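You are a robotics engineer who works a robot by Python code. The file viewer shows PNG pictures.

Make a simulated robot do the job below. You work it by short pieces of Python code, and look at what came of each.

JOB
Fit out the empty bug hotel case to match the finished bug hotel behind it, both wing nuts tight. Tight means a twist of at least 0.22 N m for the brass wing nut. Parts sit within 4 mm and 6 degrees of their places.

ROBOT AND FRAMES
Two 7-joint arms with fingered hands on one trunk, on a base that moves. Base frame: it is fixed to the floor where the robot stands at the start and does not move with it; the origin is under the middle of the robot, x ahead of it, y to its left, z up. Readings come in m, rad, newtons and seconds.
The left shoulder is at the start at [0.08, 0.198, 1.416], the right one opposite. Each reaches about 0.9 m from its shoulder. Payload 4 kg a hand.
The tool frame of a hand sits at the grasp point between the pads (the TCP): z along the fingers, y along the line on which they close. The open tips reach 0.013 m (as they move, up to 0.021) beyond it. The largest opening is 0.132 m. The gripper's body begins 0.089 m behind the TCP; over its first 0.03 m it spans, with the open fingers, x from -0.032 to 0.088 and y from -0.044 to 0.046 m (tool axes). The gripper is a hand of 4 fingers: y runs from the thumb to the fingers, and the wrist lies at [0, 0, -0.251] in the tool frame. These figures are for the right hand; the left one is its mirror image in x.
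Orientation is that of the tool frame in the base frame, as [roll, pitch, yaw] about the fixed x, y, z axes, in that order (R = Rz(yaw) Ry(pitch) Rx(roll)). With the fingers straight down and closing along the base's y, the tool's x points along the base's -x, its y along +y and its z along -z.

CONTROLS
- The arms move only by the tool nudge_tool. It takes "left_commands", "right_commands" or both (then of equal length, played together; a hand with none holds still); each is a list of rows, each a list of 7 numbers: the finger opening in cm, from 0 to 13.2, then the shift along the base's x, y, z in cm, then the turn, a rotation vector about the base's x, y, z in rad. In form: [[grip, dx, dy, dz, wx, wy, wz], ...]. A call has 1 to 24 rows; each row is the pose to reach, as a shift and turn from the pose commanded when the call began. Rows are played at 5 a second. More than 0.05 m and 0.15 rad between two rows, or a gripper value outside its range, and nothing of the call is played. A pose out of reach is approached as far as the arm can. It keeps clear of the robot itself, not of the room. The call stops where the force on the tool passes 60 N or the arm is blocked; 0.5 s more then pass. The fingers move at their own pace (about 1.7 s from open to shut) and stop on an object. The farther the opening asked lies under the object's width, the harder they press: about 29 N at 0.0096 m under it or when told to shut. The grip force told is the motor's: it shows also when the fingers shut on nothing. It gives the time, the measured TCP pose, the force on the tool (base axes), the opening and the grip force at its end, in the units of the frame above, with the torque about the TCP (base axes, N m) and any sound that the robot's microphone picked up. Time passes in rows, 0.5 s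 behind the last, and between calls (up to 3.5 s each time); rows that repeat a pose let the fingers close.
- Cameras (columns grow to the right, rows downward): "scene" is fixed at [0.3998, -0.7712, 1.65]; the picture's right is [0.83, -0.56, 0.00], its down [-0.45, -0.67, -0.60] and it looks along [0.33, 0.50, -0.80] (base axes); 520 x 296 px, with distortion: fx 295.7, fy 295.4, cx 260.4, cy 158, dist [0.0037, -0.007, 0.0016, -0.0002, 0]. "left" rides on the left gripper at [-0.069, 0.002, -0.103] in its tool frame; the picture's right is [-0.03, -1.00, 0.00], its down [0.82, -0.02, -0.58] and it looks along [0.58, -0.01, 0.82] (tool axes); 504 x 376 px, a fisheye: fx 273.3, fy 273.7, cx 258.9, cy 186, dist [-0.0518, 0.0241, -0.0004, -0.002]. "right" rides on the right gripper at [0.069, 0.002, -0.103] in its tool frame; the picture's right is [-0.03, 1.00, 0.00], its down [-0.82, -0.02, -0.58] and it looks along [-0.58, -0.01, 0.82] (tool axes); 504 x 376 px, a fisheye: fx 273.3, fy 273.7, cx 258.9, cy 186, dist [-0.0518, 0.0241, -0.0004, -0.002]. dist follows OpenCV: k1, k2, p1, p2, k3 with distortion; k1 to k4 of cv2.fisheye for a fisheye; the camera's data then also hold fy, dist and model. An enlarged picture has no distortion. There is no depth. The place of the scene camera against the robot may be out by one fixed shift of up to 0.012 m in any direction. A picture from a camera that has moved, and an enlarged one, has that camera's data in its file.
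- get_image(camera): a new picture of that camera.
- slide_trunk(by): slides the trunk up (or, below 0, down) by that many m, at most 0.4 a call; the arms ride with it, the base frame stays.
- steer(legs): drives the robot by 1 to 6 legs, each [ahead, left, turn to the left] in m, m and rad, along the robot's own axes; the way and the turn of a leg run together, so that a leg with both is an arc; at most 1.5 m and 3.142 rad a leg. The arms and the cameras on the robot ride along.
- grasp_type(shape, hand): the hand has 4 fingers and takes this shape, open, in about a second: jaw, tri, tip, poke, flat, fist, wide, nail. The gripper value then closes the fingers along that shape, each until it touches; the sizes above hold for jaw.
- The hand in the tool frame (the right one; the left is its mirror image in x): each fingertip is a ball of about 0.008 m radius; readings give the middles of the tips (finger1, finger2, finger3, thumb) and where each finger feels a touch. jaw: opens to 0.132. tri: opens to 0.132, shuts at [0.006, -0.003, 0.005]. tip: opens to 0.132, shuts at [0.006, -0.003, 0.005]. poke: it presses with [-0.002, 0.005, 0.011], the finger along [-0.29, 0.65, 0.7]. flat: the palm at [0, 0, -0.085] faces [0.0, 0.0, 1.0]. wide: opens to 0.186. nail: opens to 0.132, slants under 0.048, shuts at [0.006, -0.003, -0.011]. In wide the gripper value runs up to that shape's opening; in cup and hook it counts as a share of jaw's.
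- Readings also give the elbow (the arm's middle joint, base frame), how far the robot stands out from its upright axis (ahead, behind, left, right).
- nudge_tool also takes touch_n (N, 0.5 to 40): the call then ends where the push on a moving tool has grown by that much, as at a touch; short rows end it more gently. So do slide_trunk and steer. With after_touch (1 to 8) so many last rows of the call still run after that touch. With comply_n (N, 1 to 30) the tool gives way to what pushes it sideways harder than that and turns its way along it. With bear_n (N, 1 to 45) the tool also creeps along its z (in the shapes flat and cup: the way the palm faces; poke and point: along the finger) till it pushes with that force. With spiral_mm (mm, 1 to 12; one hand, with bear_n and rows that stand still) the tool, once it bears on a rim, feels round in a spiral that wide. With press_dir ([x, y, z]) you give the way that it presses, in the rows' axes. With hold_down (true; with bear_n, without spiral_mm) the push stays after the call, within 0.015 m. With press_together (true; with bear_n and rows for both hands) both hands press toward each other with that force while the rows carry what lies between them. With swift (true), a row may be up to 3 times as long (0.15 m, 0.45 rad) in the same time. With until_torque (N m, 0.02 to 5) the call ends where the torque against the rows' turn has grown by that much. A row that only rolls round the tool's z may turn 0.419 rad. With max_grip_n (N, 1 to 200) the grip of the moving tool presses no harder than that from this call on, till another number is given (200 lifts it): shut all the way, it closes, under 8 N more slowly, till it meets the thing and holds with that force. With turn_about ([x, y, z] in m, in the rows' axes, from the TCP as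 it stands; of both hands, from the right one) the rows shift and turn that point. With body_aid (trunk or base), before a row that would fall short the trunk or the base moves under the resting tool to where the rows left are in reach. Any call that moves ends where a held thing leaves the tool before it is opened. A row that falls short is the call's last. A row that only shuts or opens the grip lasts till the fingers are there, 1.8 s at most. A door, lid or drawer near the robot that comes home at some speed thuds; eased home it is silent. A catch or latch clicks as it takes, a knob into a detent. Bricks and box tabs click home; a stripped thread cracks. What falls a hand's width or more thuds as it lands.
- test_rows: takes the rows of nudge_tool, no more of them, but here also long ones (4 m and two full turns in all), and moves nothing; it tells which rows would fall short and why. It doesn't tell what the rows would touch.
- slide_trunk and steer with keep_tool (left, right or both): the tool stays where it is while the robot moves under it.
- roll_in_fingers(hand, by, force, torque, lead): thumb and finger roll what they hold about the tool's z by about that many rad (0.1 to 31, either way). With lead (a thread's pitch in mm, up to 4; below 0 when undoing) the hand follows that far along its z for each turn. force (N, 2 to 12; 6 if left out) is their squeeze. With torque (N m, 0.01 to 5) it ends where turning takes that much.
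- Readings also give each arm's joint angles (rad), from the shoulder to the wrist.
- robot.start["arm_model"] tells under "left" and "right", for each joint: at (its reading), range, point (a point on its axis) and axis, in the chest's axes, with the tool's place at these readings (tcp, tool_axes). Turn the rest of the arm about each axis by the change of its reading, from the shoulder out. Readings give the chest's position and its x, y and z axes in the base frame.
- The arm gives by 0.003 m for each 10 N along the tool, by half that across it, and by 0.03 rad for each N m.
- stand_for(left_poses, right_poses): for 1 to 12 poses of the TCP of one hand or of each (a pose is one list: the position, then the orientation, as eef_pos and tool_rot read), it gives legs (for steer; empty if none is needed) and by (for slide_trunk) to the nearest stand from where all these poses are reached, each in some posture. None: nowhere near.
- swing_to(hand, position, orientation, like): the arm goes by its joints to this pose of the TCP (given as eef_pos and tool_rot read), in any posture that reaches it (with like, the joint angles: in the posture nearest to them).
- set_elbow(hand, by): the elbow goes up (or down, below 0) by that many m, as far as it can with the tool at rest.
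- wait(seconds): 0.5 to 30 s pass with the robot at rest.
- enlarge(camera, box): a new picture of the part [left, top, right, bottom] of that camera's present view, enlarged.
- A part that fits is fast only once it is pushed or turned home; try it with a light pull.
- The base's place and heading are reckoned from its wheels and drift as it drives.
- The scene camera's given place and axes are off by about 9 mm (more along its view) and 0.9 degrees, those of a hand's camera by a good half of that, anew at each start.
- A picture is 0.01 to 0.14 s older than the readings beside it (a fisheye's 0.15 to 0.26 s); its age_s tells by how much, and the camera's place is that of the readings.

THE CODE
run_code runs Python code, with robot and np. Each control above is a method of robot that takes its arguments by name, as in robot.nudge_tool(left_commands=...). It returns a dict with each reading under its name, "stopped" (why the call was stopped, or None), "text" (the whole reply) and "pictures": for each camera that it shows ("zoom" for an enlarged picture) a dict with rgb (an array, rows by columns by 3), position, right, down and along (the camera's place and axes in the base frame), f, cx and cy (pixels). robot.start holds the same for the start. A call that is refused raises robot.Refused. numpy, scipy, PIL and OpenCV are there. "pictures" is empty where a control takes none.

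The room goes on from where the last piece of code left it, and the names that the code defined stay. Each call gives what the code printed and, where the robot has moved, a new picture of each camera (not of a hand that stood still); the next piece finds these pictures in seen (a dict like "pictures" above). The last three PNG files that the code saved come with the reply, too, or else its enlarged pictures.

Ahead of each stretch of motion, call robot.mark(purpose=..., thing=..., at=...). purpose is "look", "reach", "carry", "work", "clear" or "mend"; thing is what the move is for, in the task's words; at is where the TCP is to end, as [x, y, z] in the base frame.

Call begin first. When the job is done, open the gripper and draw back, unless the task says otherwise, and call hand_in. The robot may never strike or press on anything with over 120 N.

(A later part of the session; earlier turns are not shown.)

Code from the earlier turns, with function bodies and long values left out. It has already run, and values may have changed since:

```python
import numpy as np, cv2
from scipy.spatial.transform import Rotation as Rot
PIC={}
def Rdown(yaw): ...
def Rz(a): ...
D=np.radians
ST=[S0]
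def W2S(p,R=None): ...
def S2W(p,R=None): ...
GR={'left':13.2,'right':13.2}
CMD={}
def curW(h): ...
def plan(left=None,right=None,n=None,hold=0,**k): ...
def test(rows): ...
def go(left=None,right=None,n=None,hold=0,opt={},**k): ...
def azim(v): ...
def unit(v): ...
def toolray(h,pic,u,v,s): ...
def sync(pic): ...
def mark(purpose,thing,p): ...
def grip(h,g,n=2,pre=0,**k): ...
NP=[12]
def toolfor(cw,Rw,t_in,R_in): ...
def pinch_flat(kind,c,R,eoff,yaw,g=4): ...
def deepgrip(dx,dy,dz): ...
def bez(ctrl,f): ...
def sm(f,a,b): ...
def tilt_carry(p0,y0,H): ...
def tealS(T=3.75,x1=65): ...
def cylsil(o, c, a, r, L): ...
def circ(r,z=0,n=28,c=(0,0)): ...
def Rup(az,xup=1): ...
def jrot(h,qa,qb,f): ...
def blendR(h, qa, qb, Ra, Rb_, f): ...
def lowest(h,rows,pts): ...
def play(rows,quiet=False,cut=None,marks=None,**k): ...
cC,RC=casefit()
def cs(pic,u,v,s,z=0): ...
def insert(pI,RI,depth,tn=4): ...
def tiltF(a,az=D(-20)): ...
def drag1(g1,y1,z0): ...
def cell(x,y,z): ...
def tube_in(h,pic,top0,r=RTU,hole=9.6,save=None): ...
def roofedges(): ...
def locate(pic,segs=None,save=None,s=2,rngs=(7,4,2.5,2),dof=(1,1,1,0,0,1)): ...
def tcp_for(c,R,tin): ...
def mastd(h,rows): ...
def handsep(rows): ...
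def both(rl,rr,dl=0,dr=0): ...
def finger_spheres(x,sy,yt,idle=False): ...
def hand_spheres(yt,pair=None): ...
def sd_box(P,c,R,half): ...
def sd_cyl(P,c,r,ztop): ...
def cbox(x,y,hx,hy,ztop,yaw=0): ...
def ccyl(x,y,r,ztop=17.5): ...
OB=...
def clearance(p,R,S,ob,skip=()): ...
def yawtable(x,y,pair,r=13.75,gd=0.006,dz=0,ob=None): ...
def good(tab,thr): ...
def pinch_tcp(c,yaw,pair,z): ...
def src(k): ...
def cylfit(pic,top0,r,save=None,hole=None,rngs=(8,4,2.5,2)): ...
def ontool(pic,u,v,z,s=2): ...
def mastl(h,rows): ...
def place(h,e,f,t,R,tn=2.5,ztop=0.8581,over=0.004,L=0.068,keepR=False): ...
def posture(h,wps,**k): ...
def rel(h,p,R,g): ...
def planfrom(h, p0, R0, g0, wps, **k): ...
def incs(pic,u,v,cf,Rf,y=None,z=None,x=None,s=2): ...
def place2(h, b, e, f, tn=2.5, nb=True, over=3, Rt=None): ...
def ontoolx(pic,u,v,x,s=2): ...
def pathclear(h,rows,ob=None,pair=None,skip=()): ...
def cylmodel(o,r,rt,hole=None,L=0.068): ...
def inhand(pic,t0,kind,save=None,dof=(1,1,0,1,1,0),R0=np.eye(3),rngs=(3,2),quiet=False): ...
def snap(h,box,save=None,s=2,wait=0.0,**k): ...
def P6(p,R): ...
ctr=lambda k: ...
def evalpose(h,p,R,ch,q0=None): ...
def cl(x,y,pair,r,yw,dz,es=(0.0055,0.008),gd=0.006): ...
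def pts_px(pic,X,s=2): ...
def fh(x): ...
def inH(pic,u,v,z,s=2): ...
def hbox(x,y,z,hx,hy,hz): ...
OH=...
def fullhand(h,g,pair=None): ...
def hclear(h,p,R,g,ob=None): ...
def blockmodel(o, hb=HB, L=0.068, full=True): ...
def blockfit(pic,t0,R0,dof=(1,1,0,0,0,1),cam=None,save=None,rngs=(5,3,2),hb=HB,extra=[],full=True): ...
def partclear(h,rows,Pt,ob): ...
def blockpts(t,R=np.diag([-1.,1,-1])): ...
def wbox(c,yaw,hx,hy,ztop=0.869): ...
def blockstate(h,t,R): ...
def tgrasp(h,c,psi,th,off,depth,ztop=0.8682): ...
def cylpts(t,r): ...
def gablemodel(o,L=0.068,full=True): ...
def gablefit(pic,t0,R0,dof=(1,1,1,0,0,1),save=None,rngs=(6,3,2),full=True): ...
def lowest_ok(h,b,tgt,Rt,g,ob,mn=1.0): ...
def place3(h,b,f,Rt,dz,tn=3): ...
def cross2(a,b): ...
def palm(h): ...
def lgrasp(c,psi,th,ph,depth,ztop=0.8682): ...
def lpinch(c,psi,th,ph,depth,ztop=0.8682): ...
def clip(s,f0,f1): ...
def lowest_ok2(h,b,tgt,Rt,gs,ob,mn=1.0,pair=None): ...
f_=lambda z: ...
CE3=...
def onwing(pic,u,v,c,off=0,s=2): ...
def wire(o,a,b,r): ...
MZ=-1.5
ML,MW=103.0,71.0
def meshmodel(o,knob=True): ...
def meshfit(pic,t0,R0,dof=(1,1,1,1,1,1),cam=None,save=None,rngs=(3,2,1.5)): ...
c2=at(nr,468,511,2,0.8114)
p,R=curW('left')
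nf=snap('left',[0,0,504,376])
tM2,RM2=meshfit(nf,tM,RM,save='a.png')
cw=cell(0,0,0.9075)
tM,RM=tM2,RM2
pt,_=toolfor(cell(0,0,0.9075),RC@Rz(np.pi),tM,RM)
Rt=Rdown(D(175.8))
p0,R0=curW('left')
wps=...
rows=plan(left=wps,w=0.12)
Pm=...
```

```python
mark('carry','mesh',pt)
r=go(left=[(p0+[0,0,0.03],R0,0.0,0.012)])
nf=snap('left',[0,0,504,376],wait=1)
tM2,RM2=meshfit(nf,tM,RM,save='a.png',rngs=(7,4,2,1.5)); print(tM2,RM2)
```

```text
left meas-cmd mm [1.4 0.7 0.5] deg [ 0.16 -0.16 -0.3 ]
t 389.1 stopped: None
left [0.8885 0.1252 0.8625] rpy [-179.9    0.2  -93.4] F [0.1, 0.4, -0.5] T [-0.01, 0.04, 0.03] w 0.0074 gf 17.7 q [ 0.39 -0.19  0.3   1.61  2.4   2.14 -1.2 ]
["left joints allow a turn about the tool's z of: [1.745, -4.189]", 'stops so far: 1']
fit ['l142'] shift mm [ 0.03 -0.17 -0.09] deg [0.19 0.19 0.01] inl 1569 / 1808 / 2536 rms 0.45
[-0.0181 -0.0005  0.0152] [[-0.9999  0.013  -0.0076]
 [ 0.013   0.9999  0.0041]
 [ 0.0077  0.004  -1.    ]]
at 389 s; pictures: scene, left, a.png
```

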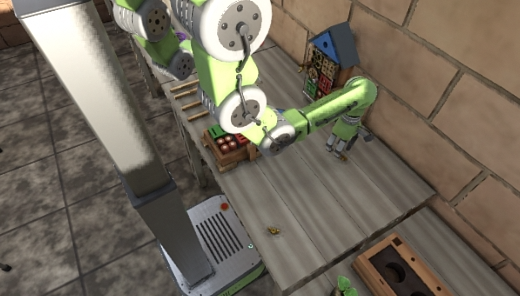

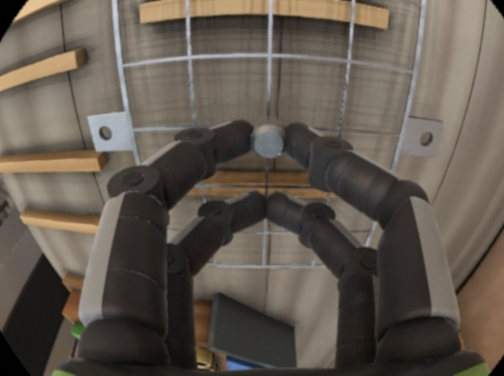

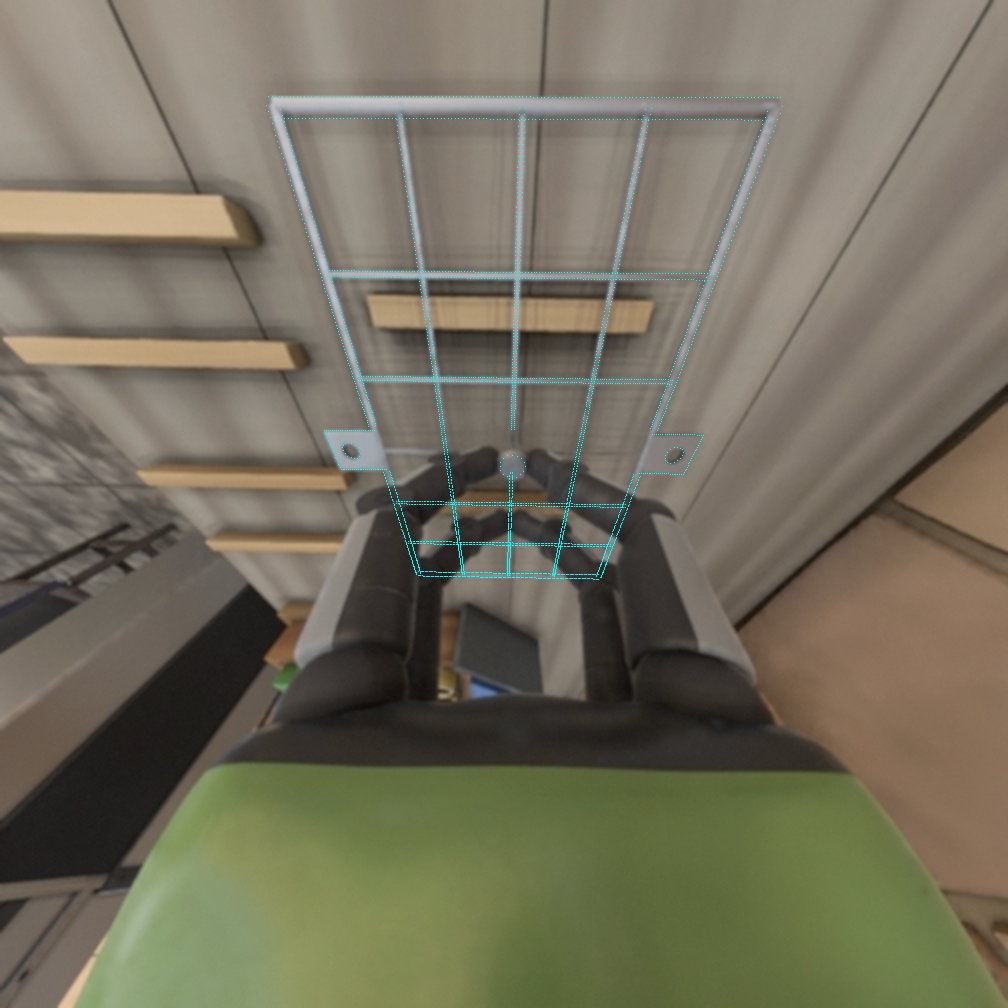

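```python
tM,RM=tM2,RM2
p0,R0=curW('left')
wps=[(p0+[-0.005,-0.005,0.06],Rdown(D(96)),0.0,0.035),(np.array([0.805,-0.02,0.94]),Rdown(D(145)),0.0),(pt+[0,0.0,0.010],Rt,0.0),(pt,Rt,0.0,0.012)]
rows=plan(left=wps,w=0.12)
print(len(rows['left'])); tt=test(rows); print(tt)
c1=partclear('left',rows['left'],Pm,OB); c2_=partclear('left',rows['left'],Pm,OH); ml=mastl('left',rows['left'])
print(c1,c2_,ml)
if min(ml)>=0.075 and min(x[0] for x in c1)>=8 and 'every row' in tt:
    r=play(rows)
    nf=snap('left',[0,0,504,376],wait=1,save='b.png')
    tM2,RM2=meshfit(nf,tM,RM,rngs=(7,4,2,1.5)); print(tM2,RM2)
```

```text
16
every row is in reach
left fingertips at the last pose, as now bent (base frame): [[0.726, -0.17, 0.918], [0.762, -0.166, 0.921], [0.763, -0.155, 0.922], [0.727, -0.146, 0.919]]
[(107, 'roofL'), (100, 'roofL'), (88, 'roofL'), (70, 'roofL'), (53, 'roofL'), (44, 'roofL'), (45, 'roofL'), (39, 'studL'), (26, 'studL'), (26, 'studL'), (24, 'studL'), (22, 'studL'), (21, 'studL'), (18, 'studL'), (12, 'studR'), (9, 'studR')] [(155, 'hbase'), (150, 'hnutL'), (142, 'hnutL'), (136, 'hnutL'), (131, 'hnutL'), (128, 'hnutL'), (127, 'hnutL'), (128, 'hnutL'), (132, 'hnutL'), (137, 'hnutL'), (145, 'hnutL'), (158, 'hnutL'), (175, 'hnutL'), (192, 'hnutL'), (200, 'hnutR'), (201, 'hnutR')] [0.155, 0.154, 0.147, 0.134, 0.12, 0.107, 0.096, 0.087, 0.083, 0.083, 0.09, 0.103, 0.116, 0.125, 0.129, 0.129]
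left meas-cmd mm [1.5 0.6 1.5] deg [ 0.33  0.21 -0.04]
t 392.8 stopped: None
left [ 0.7456 -0.1595  0.9243] rpy [-179.7    0.2   -3.8] F [0.2, 0.5, -0.8] T [0.02, 0.0, -0.04] w 0.0081 gf 8.4 q [-0.76 -0.38  0.11  2.2   2.14  2.52  1.27]
["left joints allow a turn about the tool's z of: [4.363, -1.745]", 'stops so far: 1']
fit ['l143'] shift mm [-0.45  0.03 -0.42] deg [ 0.9  -0.24  1.03] inl 1596 / 1824 / 2536 rms 0.47
[-0.0185 -0.0005  0.0148] [[-1.     -0.0051 -0.0036]
 [-0.0051  0.9998  0.0197]
 [ 0.0035  0.0197 -0.9998]]
at 393 s; pictures: scene, left, b.png
```

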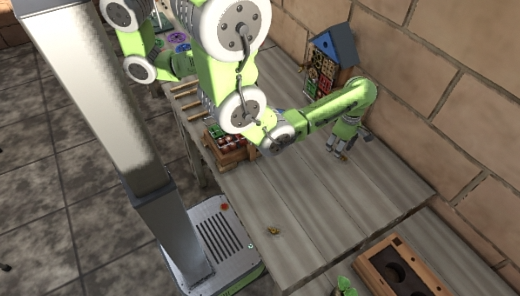

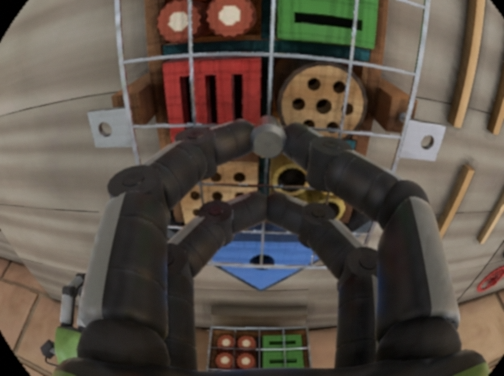

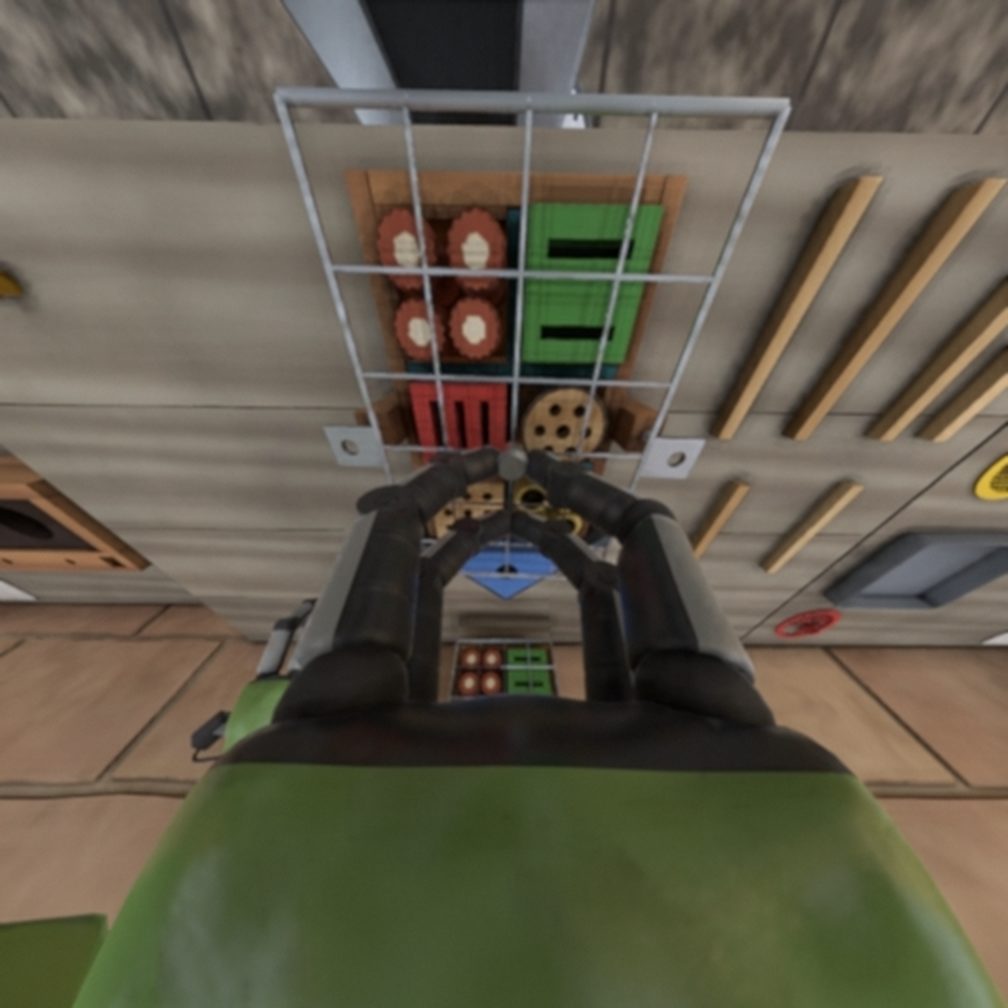

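```python
tM,RM=tM2,RM2
nA=snap('left',[75,80,175,155],save='a.png')
nB=snap('left',[360,90,460,165],save='b.png')
keep=CMD['left']
p2,R2=locate(nf,CE3,save='c.png'); print(p2,np.degrees(azim(R2[:,0])),curW('left')[0],S2W(*keep)[0]); CMD['left']=keep
print(np.round(np.array(CE3)*1000,1).reshape(-1,6))
```

```text
fit ['l143'] shift mm [ 0.53 -0.19  1.01] deg [ 0.   0.  -0.2] inl 426 / 493 / 644 rms 0.39
[ 0.74   -0.159   0.9234] -4.026246892370375 [ 0.74   -0.159   0.9234] [ 0.7391 -0.1595  0.9228]
[[ -95.   -62.     0.   -37.5  -62.     0. ]
 [ -37.5  -62.     0.   -37.5  -66.     0. ]
 [ -28.5  -62.     0.   -28.5  -66.     0. ]
 [-108.   -75.     0.   -13.   -75.     0. ]
 [ -95.    62.     0.   -37.5   62.     0. ]
 [ -37.5   62.     0.   -37.5   66.     0. ]
 [ -28.5   62.     0.   -28.5   66.     0. ]
 [-108.    75.     0.   -13.    75.     0. ]
 [ -95.   -62.     0.   -95.    -4.5    0. ]
 [ -95.     4.5    0.   -95.    62.     0. ]
 [-108.   -70.     0.  -108.    70.     0. ]
 [ -95.    -4.5    0.   -99.    -4.5    0. ]
 [ -95.     4.5    0.   -99.     4.5    0. ]
 [ -36.6  -60.    -0.5  -36.6   60.    -0.5]
 [ -29.2  -60.    -0.5  -29.2   60.    -0.5]
 [ -94.    -3.8   -0.5  -38.    -3.8   -0.5]
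 [ -94.     3.8   -0.5  -38.     3.8   -0.5]
 [-108.   -75.     0.   -13.   -75.     0. ]
 [  13.   -75.     0.   100.   -75.     0. ]
 [-108.    75.     0.   -13.    75.     0. ]
 [  13.    75.     0.   100.    75.     0. ]]
at 393 s; pictures: a.png, b.png, c.png
```

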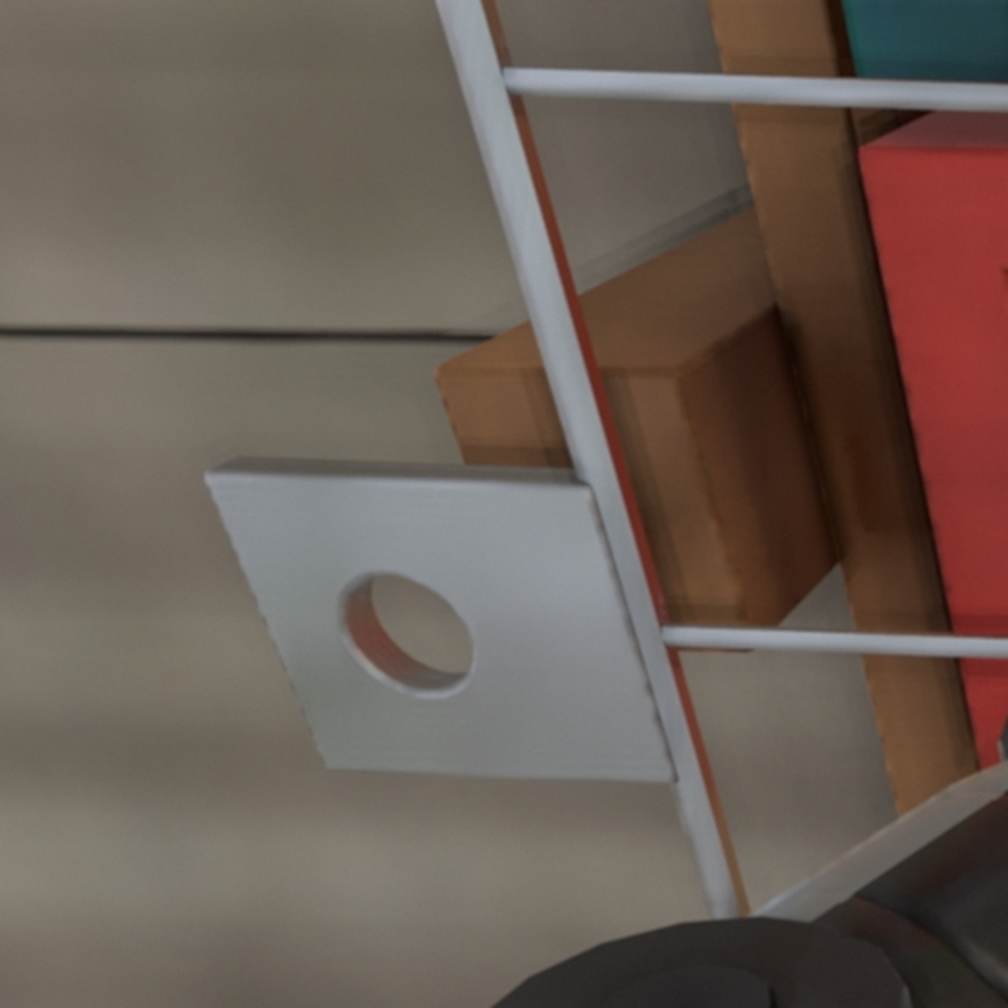

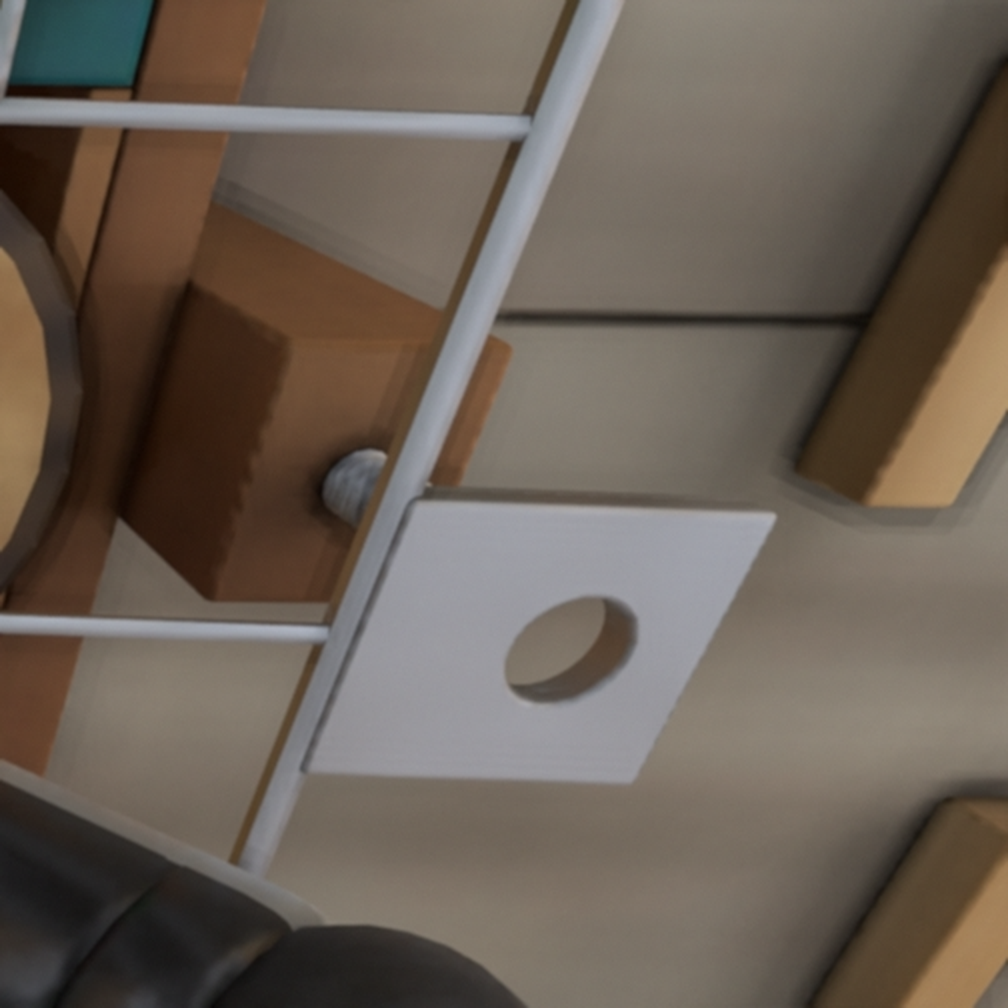

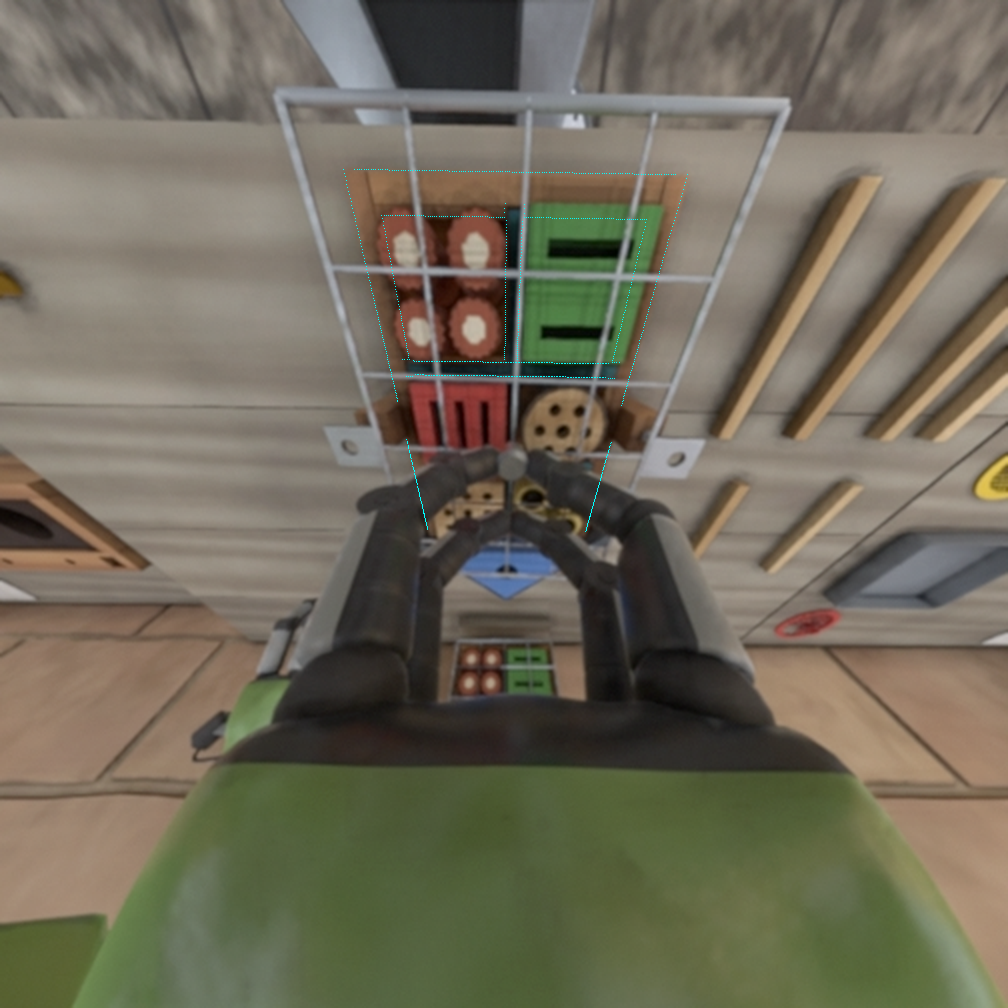

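```python
def tocase(pic,u,v,zmm,p,R):
    o,d=toolray(PIC[pic]['cam'],pic,u,v,2); o=p+R@o; d=R@d; P=o+d*((cC[2]+zmm/1000-o[2])/d[2]); return np.round(RC.T@(P-cC)*1000,1)
for pic,pts in((nA,[(437,372),(682,375),(748,622)]),(nB,[(290,337),(512,345),(213,600),(358,485)])):
    print([tocase(pic,u,v,20,p2,R2) for u,v in pts])
Rm_w=R2@RM; tm_w=p2+R2@tM
for s in(-1,1): print('hole',np.round(RC.T@(tm_w+Rm_w@[0,s*0.0856,0]-cC)*1000,1))
for pic,u,v in((nA,407,636),(nB,571,649)):
    o,d=toolray('left',pic,u,v,2); nn=RM[:,2]; P=o+d*((tM-o)@nn)/(d@nn); print(np.round(RM.T@(P-tM)*1000,1),np.round(RC.T@(p2+R2@P-cC)*1000,1))
print(np.degrees(Rot.from_matrix(Rm_w@(RC@Rz(np.pi)).T).as_rotvec()))
```

```text
[array([-10.6, -94.8,  20. ]), array([-10.7, -75.3,  20. ]), array([  9.8, -75.3,  20. ])]
[array([-11.8,  76.7,  20. ]), array([-11.4,  95.9,  20. ]), array([12. , 77.5, 20. ]), array([ 0.9, 87.1, 20. ])]
hole [ 1.7 86.3 52.6]
hole [ -0.8 -84.8  48.4]
[-0.7 86.5 -0. ] [ -0.2 -85.7  48.4]
[ -0.2 -86.6   0. ] [ 1.9 87.3 52.7]
[ 1.421  -0.0002 -0.8468]
at 393 s; pictures: none, as the robot has not moved
```

```python
CMD['left']=W2S(p2,R2)
Rw=RC@Rz(np.pi+D(-0.2))
def mp(zmm):
    return toolfor(cell(-0.1,0.6,cC[2]+zmm/1000),Rw,tM,RM)
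a,Ra=mp(43); b,Rb=mp(22.0)
rows=plan(left=[(a,Ra,0.0,0.004),(b,Rb,0.0,0.004)],smooth=0.3)
print(len(rows['left']))
mark('carry','mesh',b)
r=play(rows,touch_n=3)
nf=snap('left',[0,0,504,376],wait=1,save='c.png')
nA=snap('left',[75,80,175,155],save='a.png')
nB=snap('left',[360,90,460,165],save='b.png')
tM2,RM2=meshfit(nf,tM,RM,rngs=(7,4,2,1.5)); print(tM2,RM2)
```

```text
8
left meas-cmd mm [-0.4 -0.6  2.1] deg [ 0.1  -0.33 -0.45]
t 395.2 stopped: stopped in row 8 (left hand): the force on the tool changed by as much as was asked; the commanded pose now lies on the row's line, as far along as the tool got
left [ 0.7441 -0.1597  0.897 ] rpy [179.   -0.1  -3.4] F [2.0, 0.0, 0.0] T [0.03, 0.0, -0.04] w 0.008 gf 10.2 q [-0.75 -0.37  0.03  2.18  2.31  2.3   1.42]
["left joints allow a turn about the tool's z of: [4.538, -1.571]", 'stops so far: 1', "stopped in row 8 (left hand): the force on the tool changed by as much as was asked; the commanded pose now lies on the row's line, as far along as the tool got"]
fit ['l146'] shift mm [-0.1  -0.77  1.41] deg [-1.28 -0.69 -0.52] inl 1331 / 1643 / 2536 rms 0.5
[-0.0186 -0.0013  0.0162] [[-1.      0.0039  0.0084]
 [ 0.0039  1.     -0.0026]
 [-0.0084 -0.0026 -1.    ]]
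at 395 s; pictures: scene, left, c.png, a.png, b.png
```

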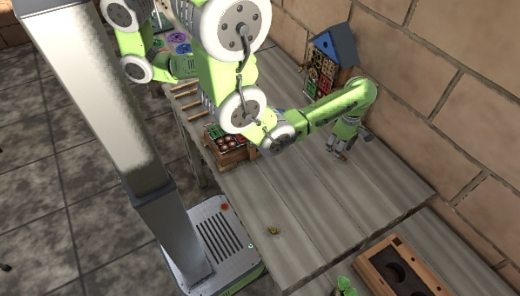

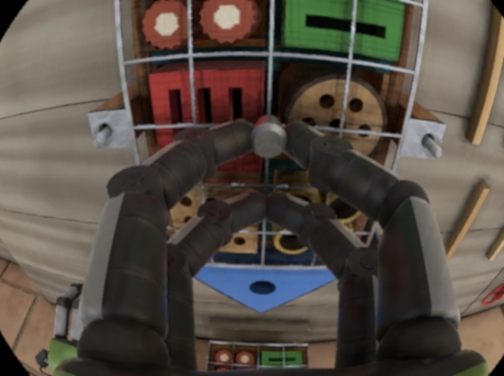

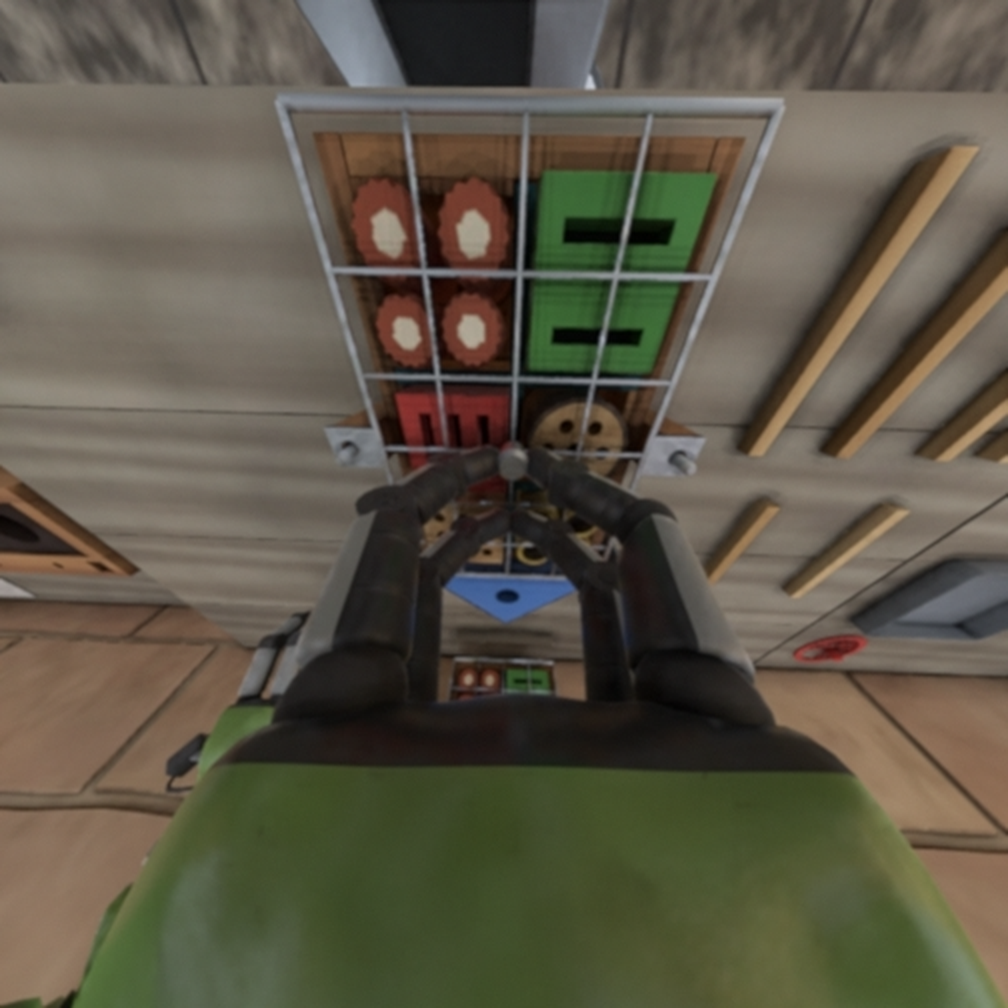

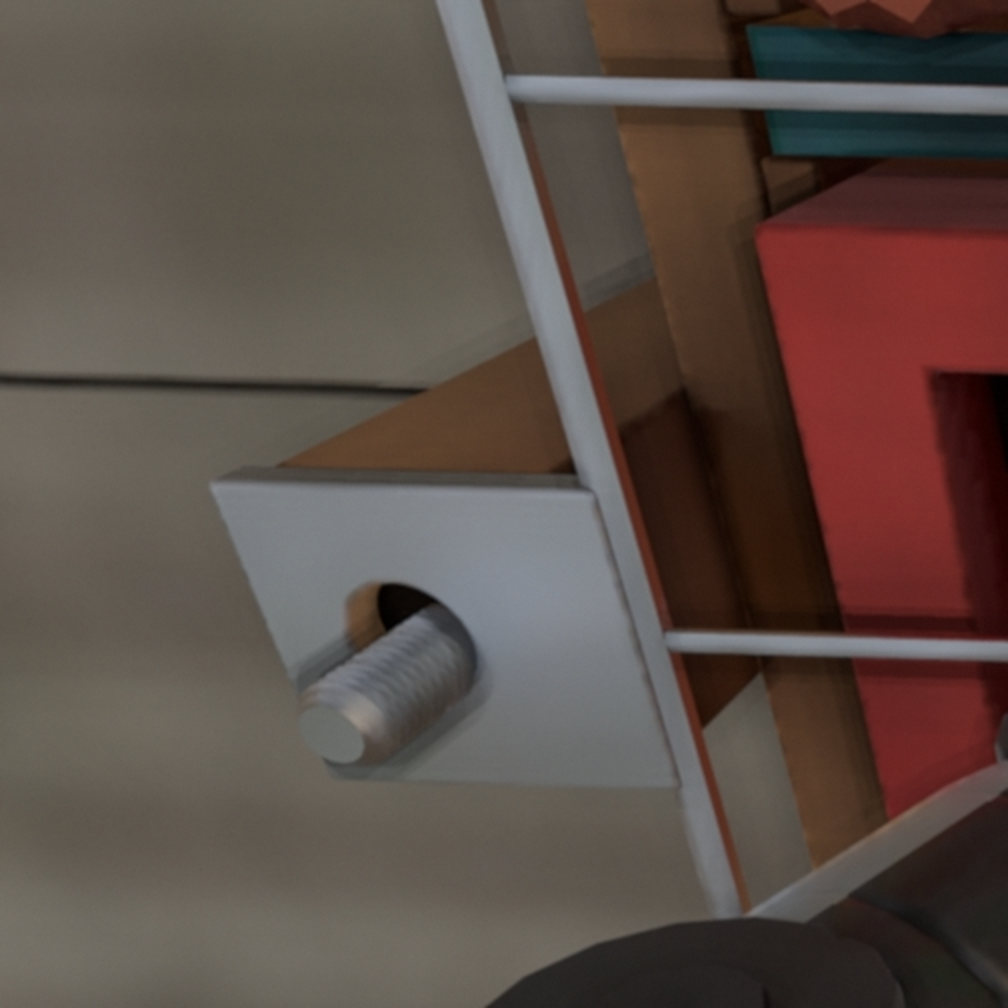

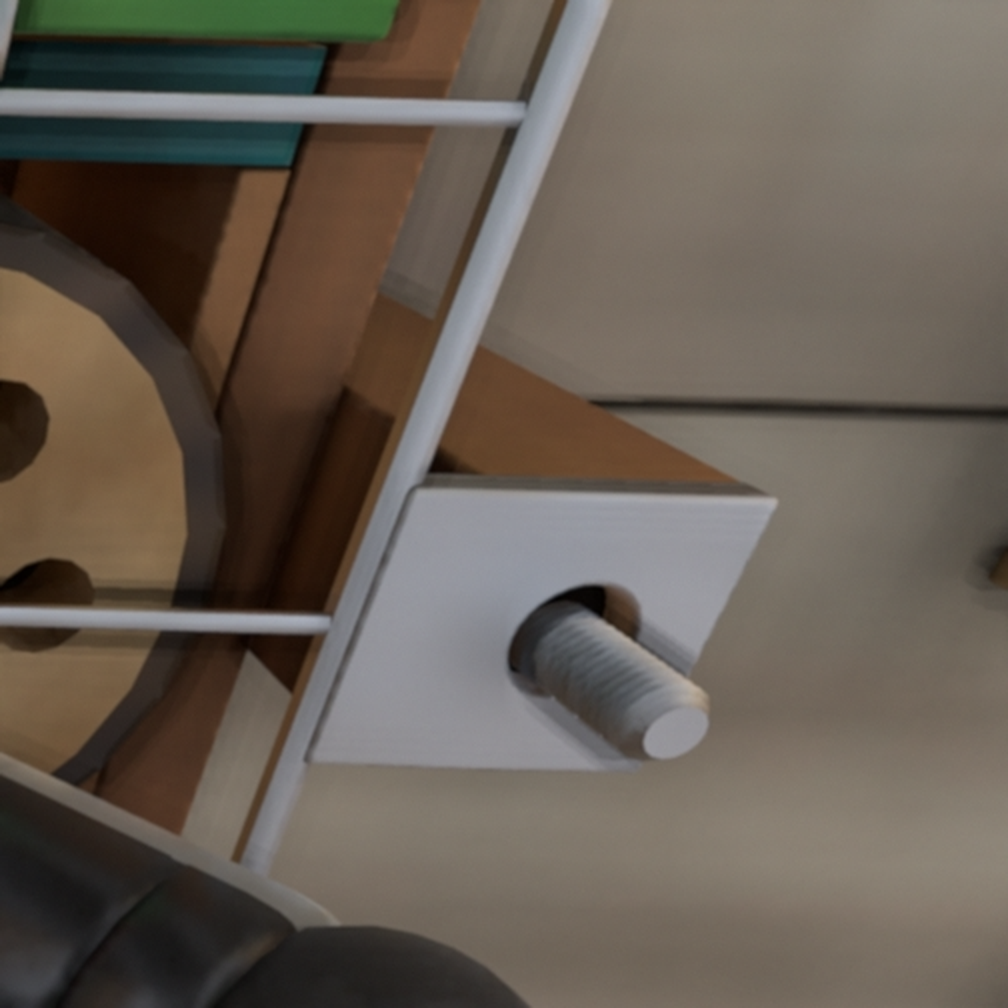

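```python
tM,RM=tM2,RM2
p2,R2=locate(nf,CE3); print(p2)
Rm_w=R2@RM; tm_w=p2+R2@tM
for s in(-1,1): print('hole',np.round(RC.T@(tm_w+Rm_w@[0,s*0.0856,0]-cC)*1000,1))
print(np.degrees(Rot.from_matrix(Rm_w@(RC@Rz(np.pi)).T).as_rotvec()))
for z in (34,35,36,37): print(z,tocase(nA,333,735,z,p2,R2),tocase(nB,675,733,z,p2,R2))
print(tocase(nA,215,485,23,p2,R2),tocase(nB,775,499,23,p2,R2))
print(ST[0]['left_fingertips'],ST[0]['left_touch'])
```

```text
fit ['l146'] shift mm [-0.27  2.59 -3.61] deg [ 0.    0.   -0.21] inl 385 / 489 / 644 rms 0.38
[ 0.7396 -0.1619  0.9007]
hole [ 0.2 83.7 24.6]
hole [  0.3 -87.5  28.1]
[-1.1294  0.5394  0.0379]
34 [  4.9 -92.3  34. ] [ 4.9 89.6 34. ]
35 [  4.4 -91.5  35. ] [ 4.4 88.8 35. ]
36 [  3.9 -90.8  36. ] [ 3.9 87.9 36. ]
37 [  3.5 -90.   37. ] [ 3.4 87.1 37. ]
[  -8.4 -102.    23. ] [-8.7 97.1 23. ]
[[-0.0184, 0.0117, 0.006], [0.0177, 0.005, 0.0026], [0.0175, -0.0063, 0.0026], [-0.0189, -0.013, 0.0058]] [[-0.019, 0.0065, 0.0048], None, None, [-0.0187, -0.0075, 0.0051]]
at 395 s; pictures: none, as the robot has not moved
```

```python
CMD.pop('left',None)
pl,Rl=curW('left'); print(pl)
plw=np.array([0.80,0.17,0.95])
wl=[(pl,Rl,3.0,0.01),(pl+[0,0,0.0],Rl,3.0,0.01),(pl+[0,0,0.035],Rl,3.0,0.02),(np.array([0.78,-0.02,0.955]),Rdown(D(135)),4.0),(plw,Rdown(D(82)),7.0)]
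rl=planfrom('left',pl,Rl,3.0,wl[2:])
rl=[[3.0,0,0,0,0,0,0]]*2+rl
nr=snap('right',[215,185,275,230],save='a.png',wait=0.3)
print(curW('right'),c2)
pg,Rg=pinch_tcp(c2,D(96.5),1,0.8205)
rr=plan(right=[(pg,Rg,3.0,0.008)])['right']
rows=both(rl,rr,0,len(rl)-len(rr))
print(len(rl),test(rows)); print(mastl('left',rl)); print(pathclear('left',rl,OH)); print(pg)
```

```text
[ 0.7391 -0.1591  0.897 ]
(array([ 0.9795, -0.4013,  0.8407]), array([[ 0.1579, -0.9875,  0.0004],
       [-0.9874, -0.1579,  0.0033],
       [-0.0032, -0.0009, -1.    ]])) [ 0.986  -0.4224  0.8114]
18 every row is in reach
left fingertips at the last pose, as now bent (base frame): [[0.793, 0.19, 0.944], [0.795, 0.153, 0.946], [0.806, 0.152, 0.946], [0.818, 0.188, 0.944]]
right fingertips at the last pose, as now bent (base frame): [[0.969, -0.423, 0.816], [0.965, -0.387, 0.816], [1.011, -0.382, 0.816], [1.015, -0.418, 0.816]]
[0.131, 0.131, 0.13, 0.129, 0.126, 0.12, 0.11, 0.099, 0.086, 0.074, 0.064, 0.057, 0.058, 0.067, 0.08, 0.096, 0.11, 0.116]
[(256, 'hnutR'), (256, 'hnutR'), (256, 'hnutR'), (256, 'hnutR'), (252, 'hnutL'), (241, 'hnutL'), (229, 'hnutL'), (220, 'hnutL'), (213, 'hnutL'), (209, 'hnutL'), (211, 'hnutL'), (216, 'hnutL'), (224, 'hnutL'), (234, 'hnutL'), (245, 'hnutL'), (258, 'hnutL'), (269, 'hnutL'), (274, 'hnutL')]
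[ 0.984  -0.4045  0.8205]
at 395 s; pictures: scene, a.png
```

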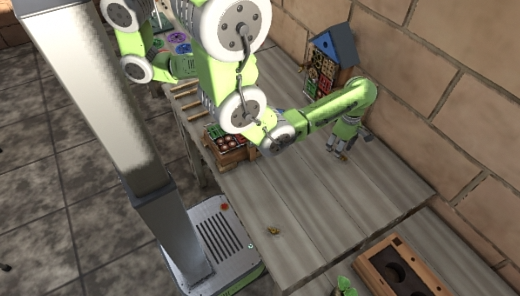

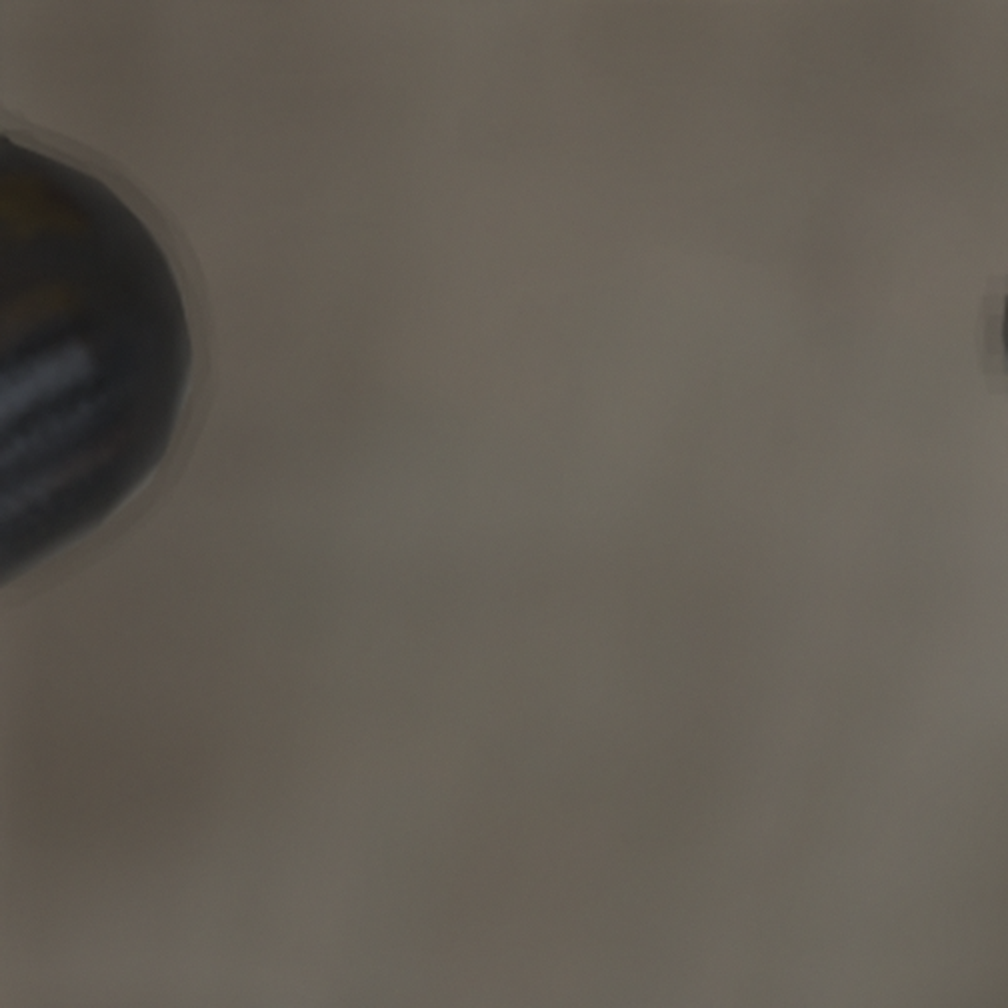

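```python
plw=np.array([0.85,0.17,0.95])
rl=planfrom('left',pl,Rl,3.0,[(pl+[0,0,0.035],Rl,3.0,0.02),(np.array([0.81,-0.04,0.955]),Rdown(D(150)),4.0),(plw,Rdown(D(110)),7.0)])
rl=[[3.0,0,0,0,0,0,0]]*2+rl
rows=both(rl,rr,0,len(rl)-len(rr))
ml=mastl('left',rl); tt=test(rows); print(len(rl),tt,ml,pathclear('left',rl,OH))
if min(ml)>0.075 and 'every row' in tt:
    mark('clear','mesh',plw)
    k=len(rl)-len(rr)
    r=play(rows,cut=[k],marks=[('clear','mesh',plw),('reach','wing nut',pg)])
    nr=snap('right',[205,105,285,165],save='a.png',wait=1)
    nl=snap('left',[0,0,504,376],save='b.png')
```

```text
14 every row is in reach
left fingertips at the last pose, as now bent (base frame): [[0.835, 0.183, 0.944], [0.854, 0.152, 0.946], [0.864, 0.156, 0.946], [0.858, 0.193, 0.944]]
right fingertips at the last pose, as now bent (base frame): [[0.969, -0.423, 0.816], [0.965, -0.387, 0.816], [1.011, -0.382, 0.816], [1.015, -0.418, 0.816]] [0.131, 0.131, 0.13, 0.129, 0.123, 0.11, 0.097, 0.09, 0.088, 0.093, 0.107, 0.129, 0.149, 0.158] [(256, 'hnutR'), (256, 'hnutR'), (256, 'hnutR'), (255, 'hnutR'), (245, 'hnutL'), (222, 'hnutL'), (200, 'hnutL'), (188, 'hnutL'), (190, 'hnutL'), (202, 'hnutL'), (220, 'hnutL'), (241, 'hnutL'), (261, 'hnutL'), (269, 'hnutL')]
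left meas-cmd mm [-1.5  1.5 -1.1] deg [0.12 0.51 0.22]
right meas-cmd mm [-1.8 -1.3  1.4] deg [-0.15 -0.17  0.19]
t 400.0 stopped: None
left [0.8512 0.1717 0.9489] rpy [179.6   0.3 -69.4] F [-0.2, 0.5, -0.6] T [0.01, 0.02, 0.0] w 0.0694 gf 0.1 q [ 0.57 -0.36  0.66  1.64  2.12  2.54 -1.23]
right [ 0.9889 -0.4047  0.8219] rpy [-179.9   -0.2  -82.9] F [-0.2, -0.3, 0.3] T [-0.01, 0.0, -0.04] w 0.0312 gf 0.0 q [ 0.01  0.06  0.27  1.22  2.54  1.87 -0.73]
["left joints allow a turn about the tool's z of: [1.92, -4.363]", "right joints allow a turn about the tool's z of: [3.665, -2.269]", 'stops so far: 1']
at 400 s; pictures: scene, right, left, a.png, b.png
```

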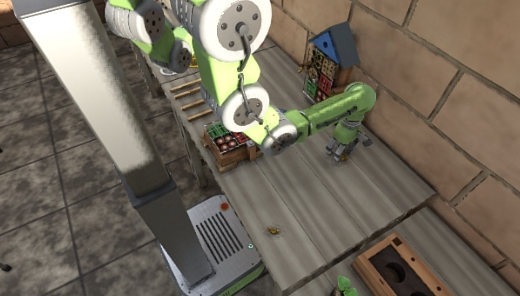

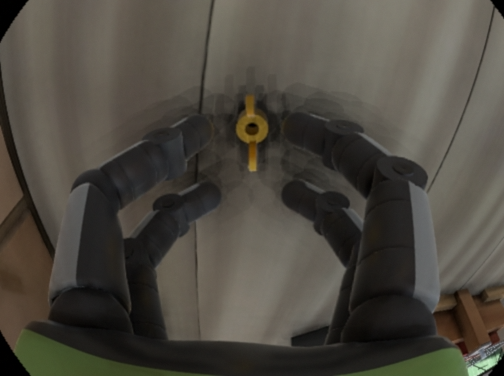

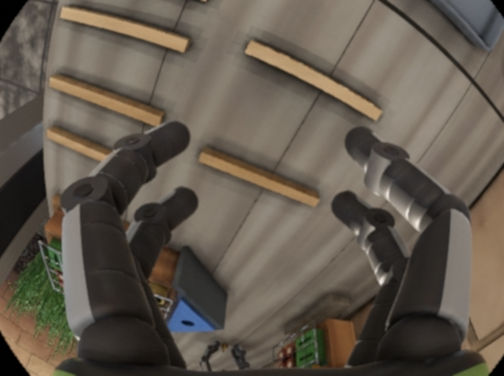

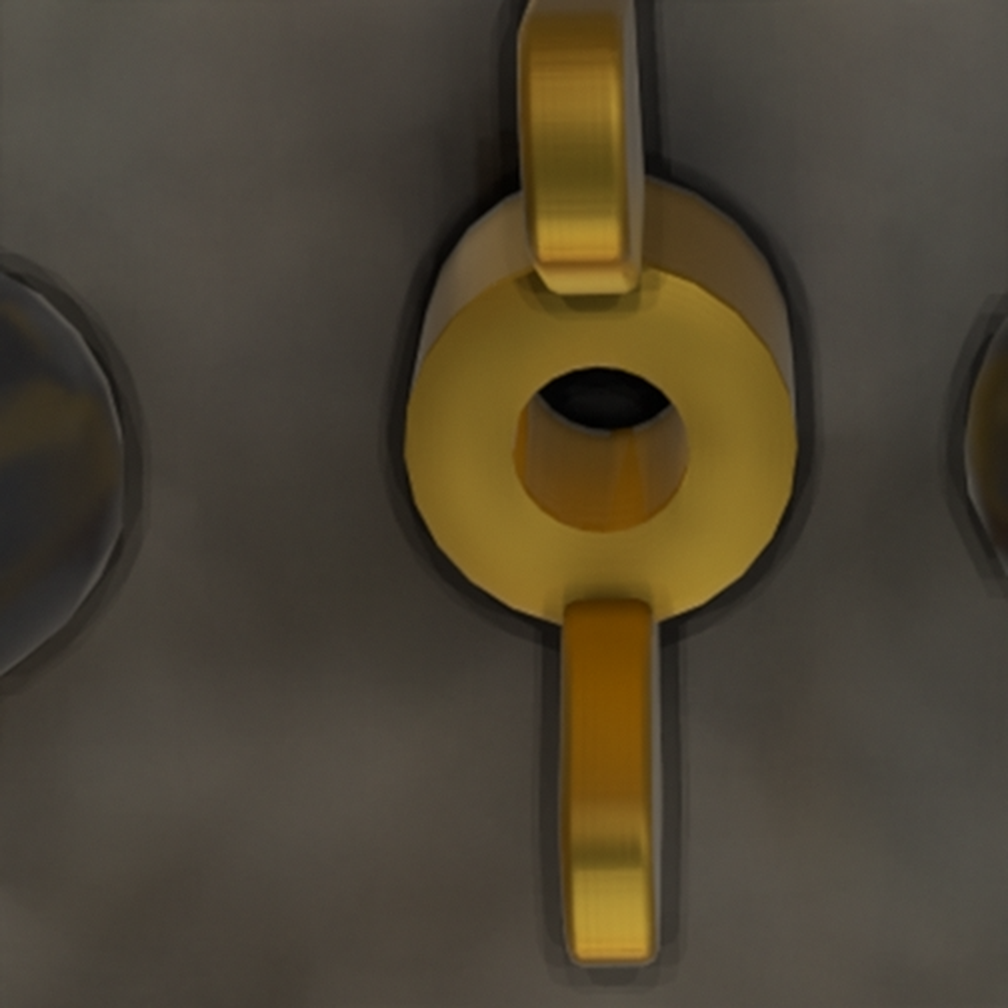

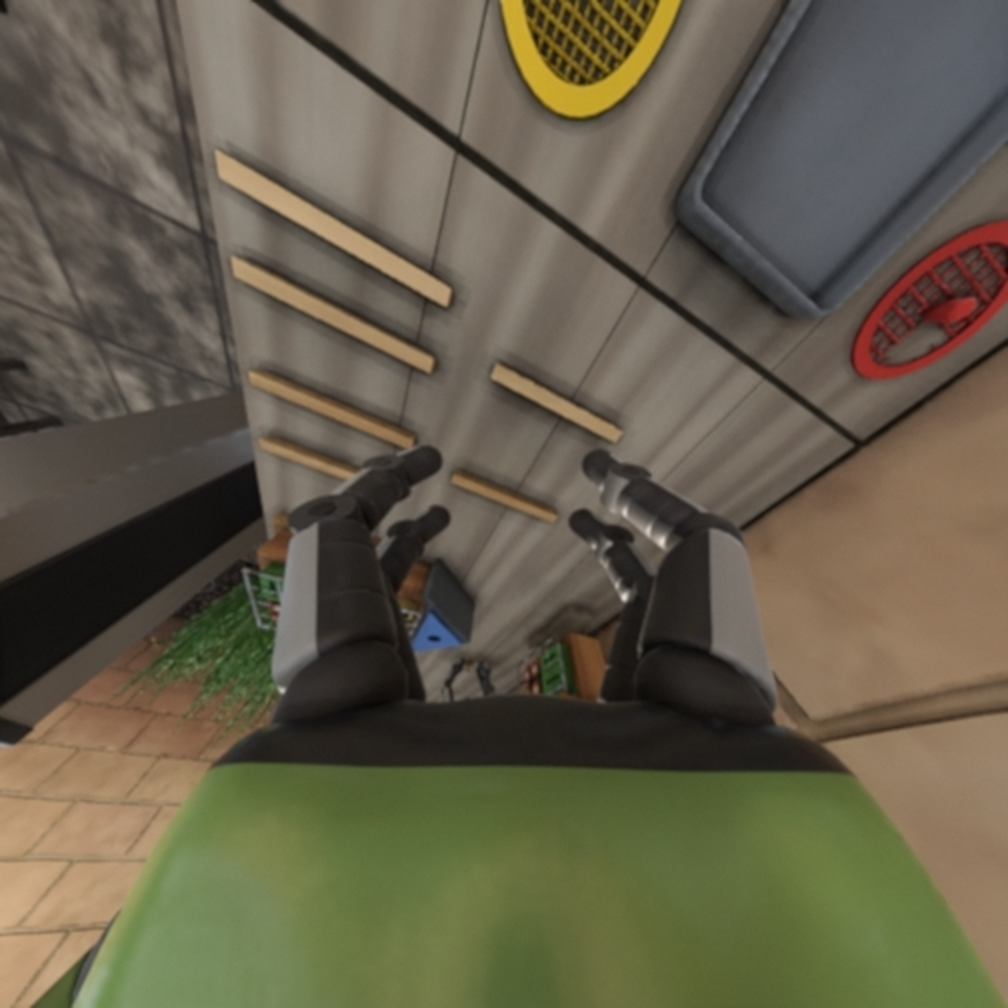

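```python
sync(nr); pr,Rr=curW('right'); print(pr,np.degrees(azim(-Rr[:,0])))
for z in (0.008,0.009,0.010,0.011):
    a_=ontool(nr,405,450,z); b_=ontool(nr,797,447,z); print(z,np.round(ontool(nr,601,447,z)*1000,2),'dia',round(np.linalg.norm(a_-b_)*1000,2), 'hole',round(np.linalg.norm(ontool(nr,514,450,z)-ontool(nr,689,449,z))*1000,2))
print('wings',np.round(ontool(nr,575,150,-0.001)*1000,1),np.round(ontool(nr,611,900,-0.001)*1000,1))
print('tips',np.round(ontool(nr,123,460,0.005)*1000,1),np.round(ontool(nr,968,450,0.005)*1000,1),ST[0]['right_fingertips'])
nr2=snap('right',[215,85,295,185],save='a.png')
```

```text
sync right est-meas [-0.   1.1 -0.2] [-0.01 -0.08 -0.04]
[ 0.9821 -0.4047  0.8217] 96.65428715080301
0.008 [16.84  1.62  8.  ] dia 14.64 hole 6.54
0.009 [16.41  1.58  9.  ] dia 14.77 hole 6.59
0.01 [15.98  1.54 10.  ] dia 14.9 hole 6.65
0.011 [15.55  1.5  11.  ] dia 15.02 hole 6.71
wings [31.1  1.5 -1. ] [ 2.6  1.7 -1. ]
tips [ 17.9 -15.7   5. ] [17.8 15.1  5. ] [[0.018, 0.0227, 0.0046], [-0.0181, 0.022, 0.0051], [-0.0186, -0.0227, 0.0053], [0.0182, -0.0233, 0.0063]]
at 400 s; pictures: a.png
```

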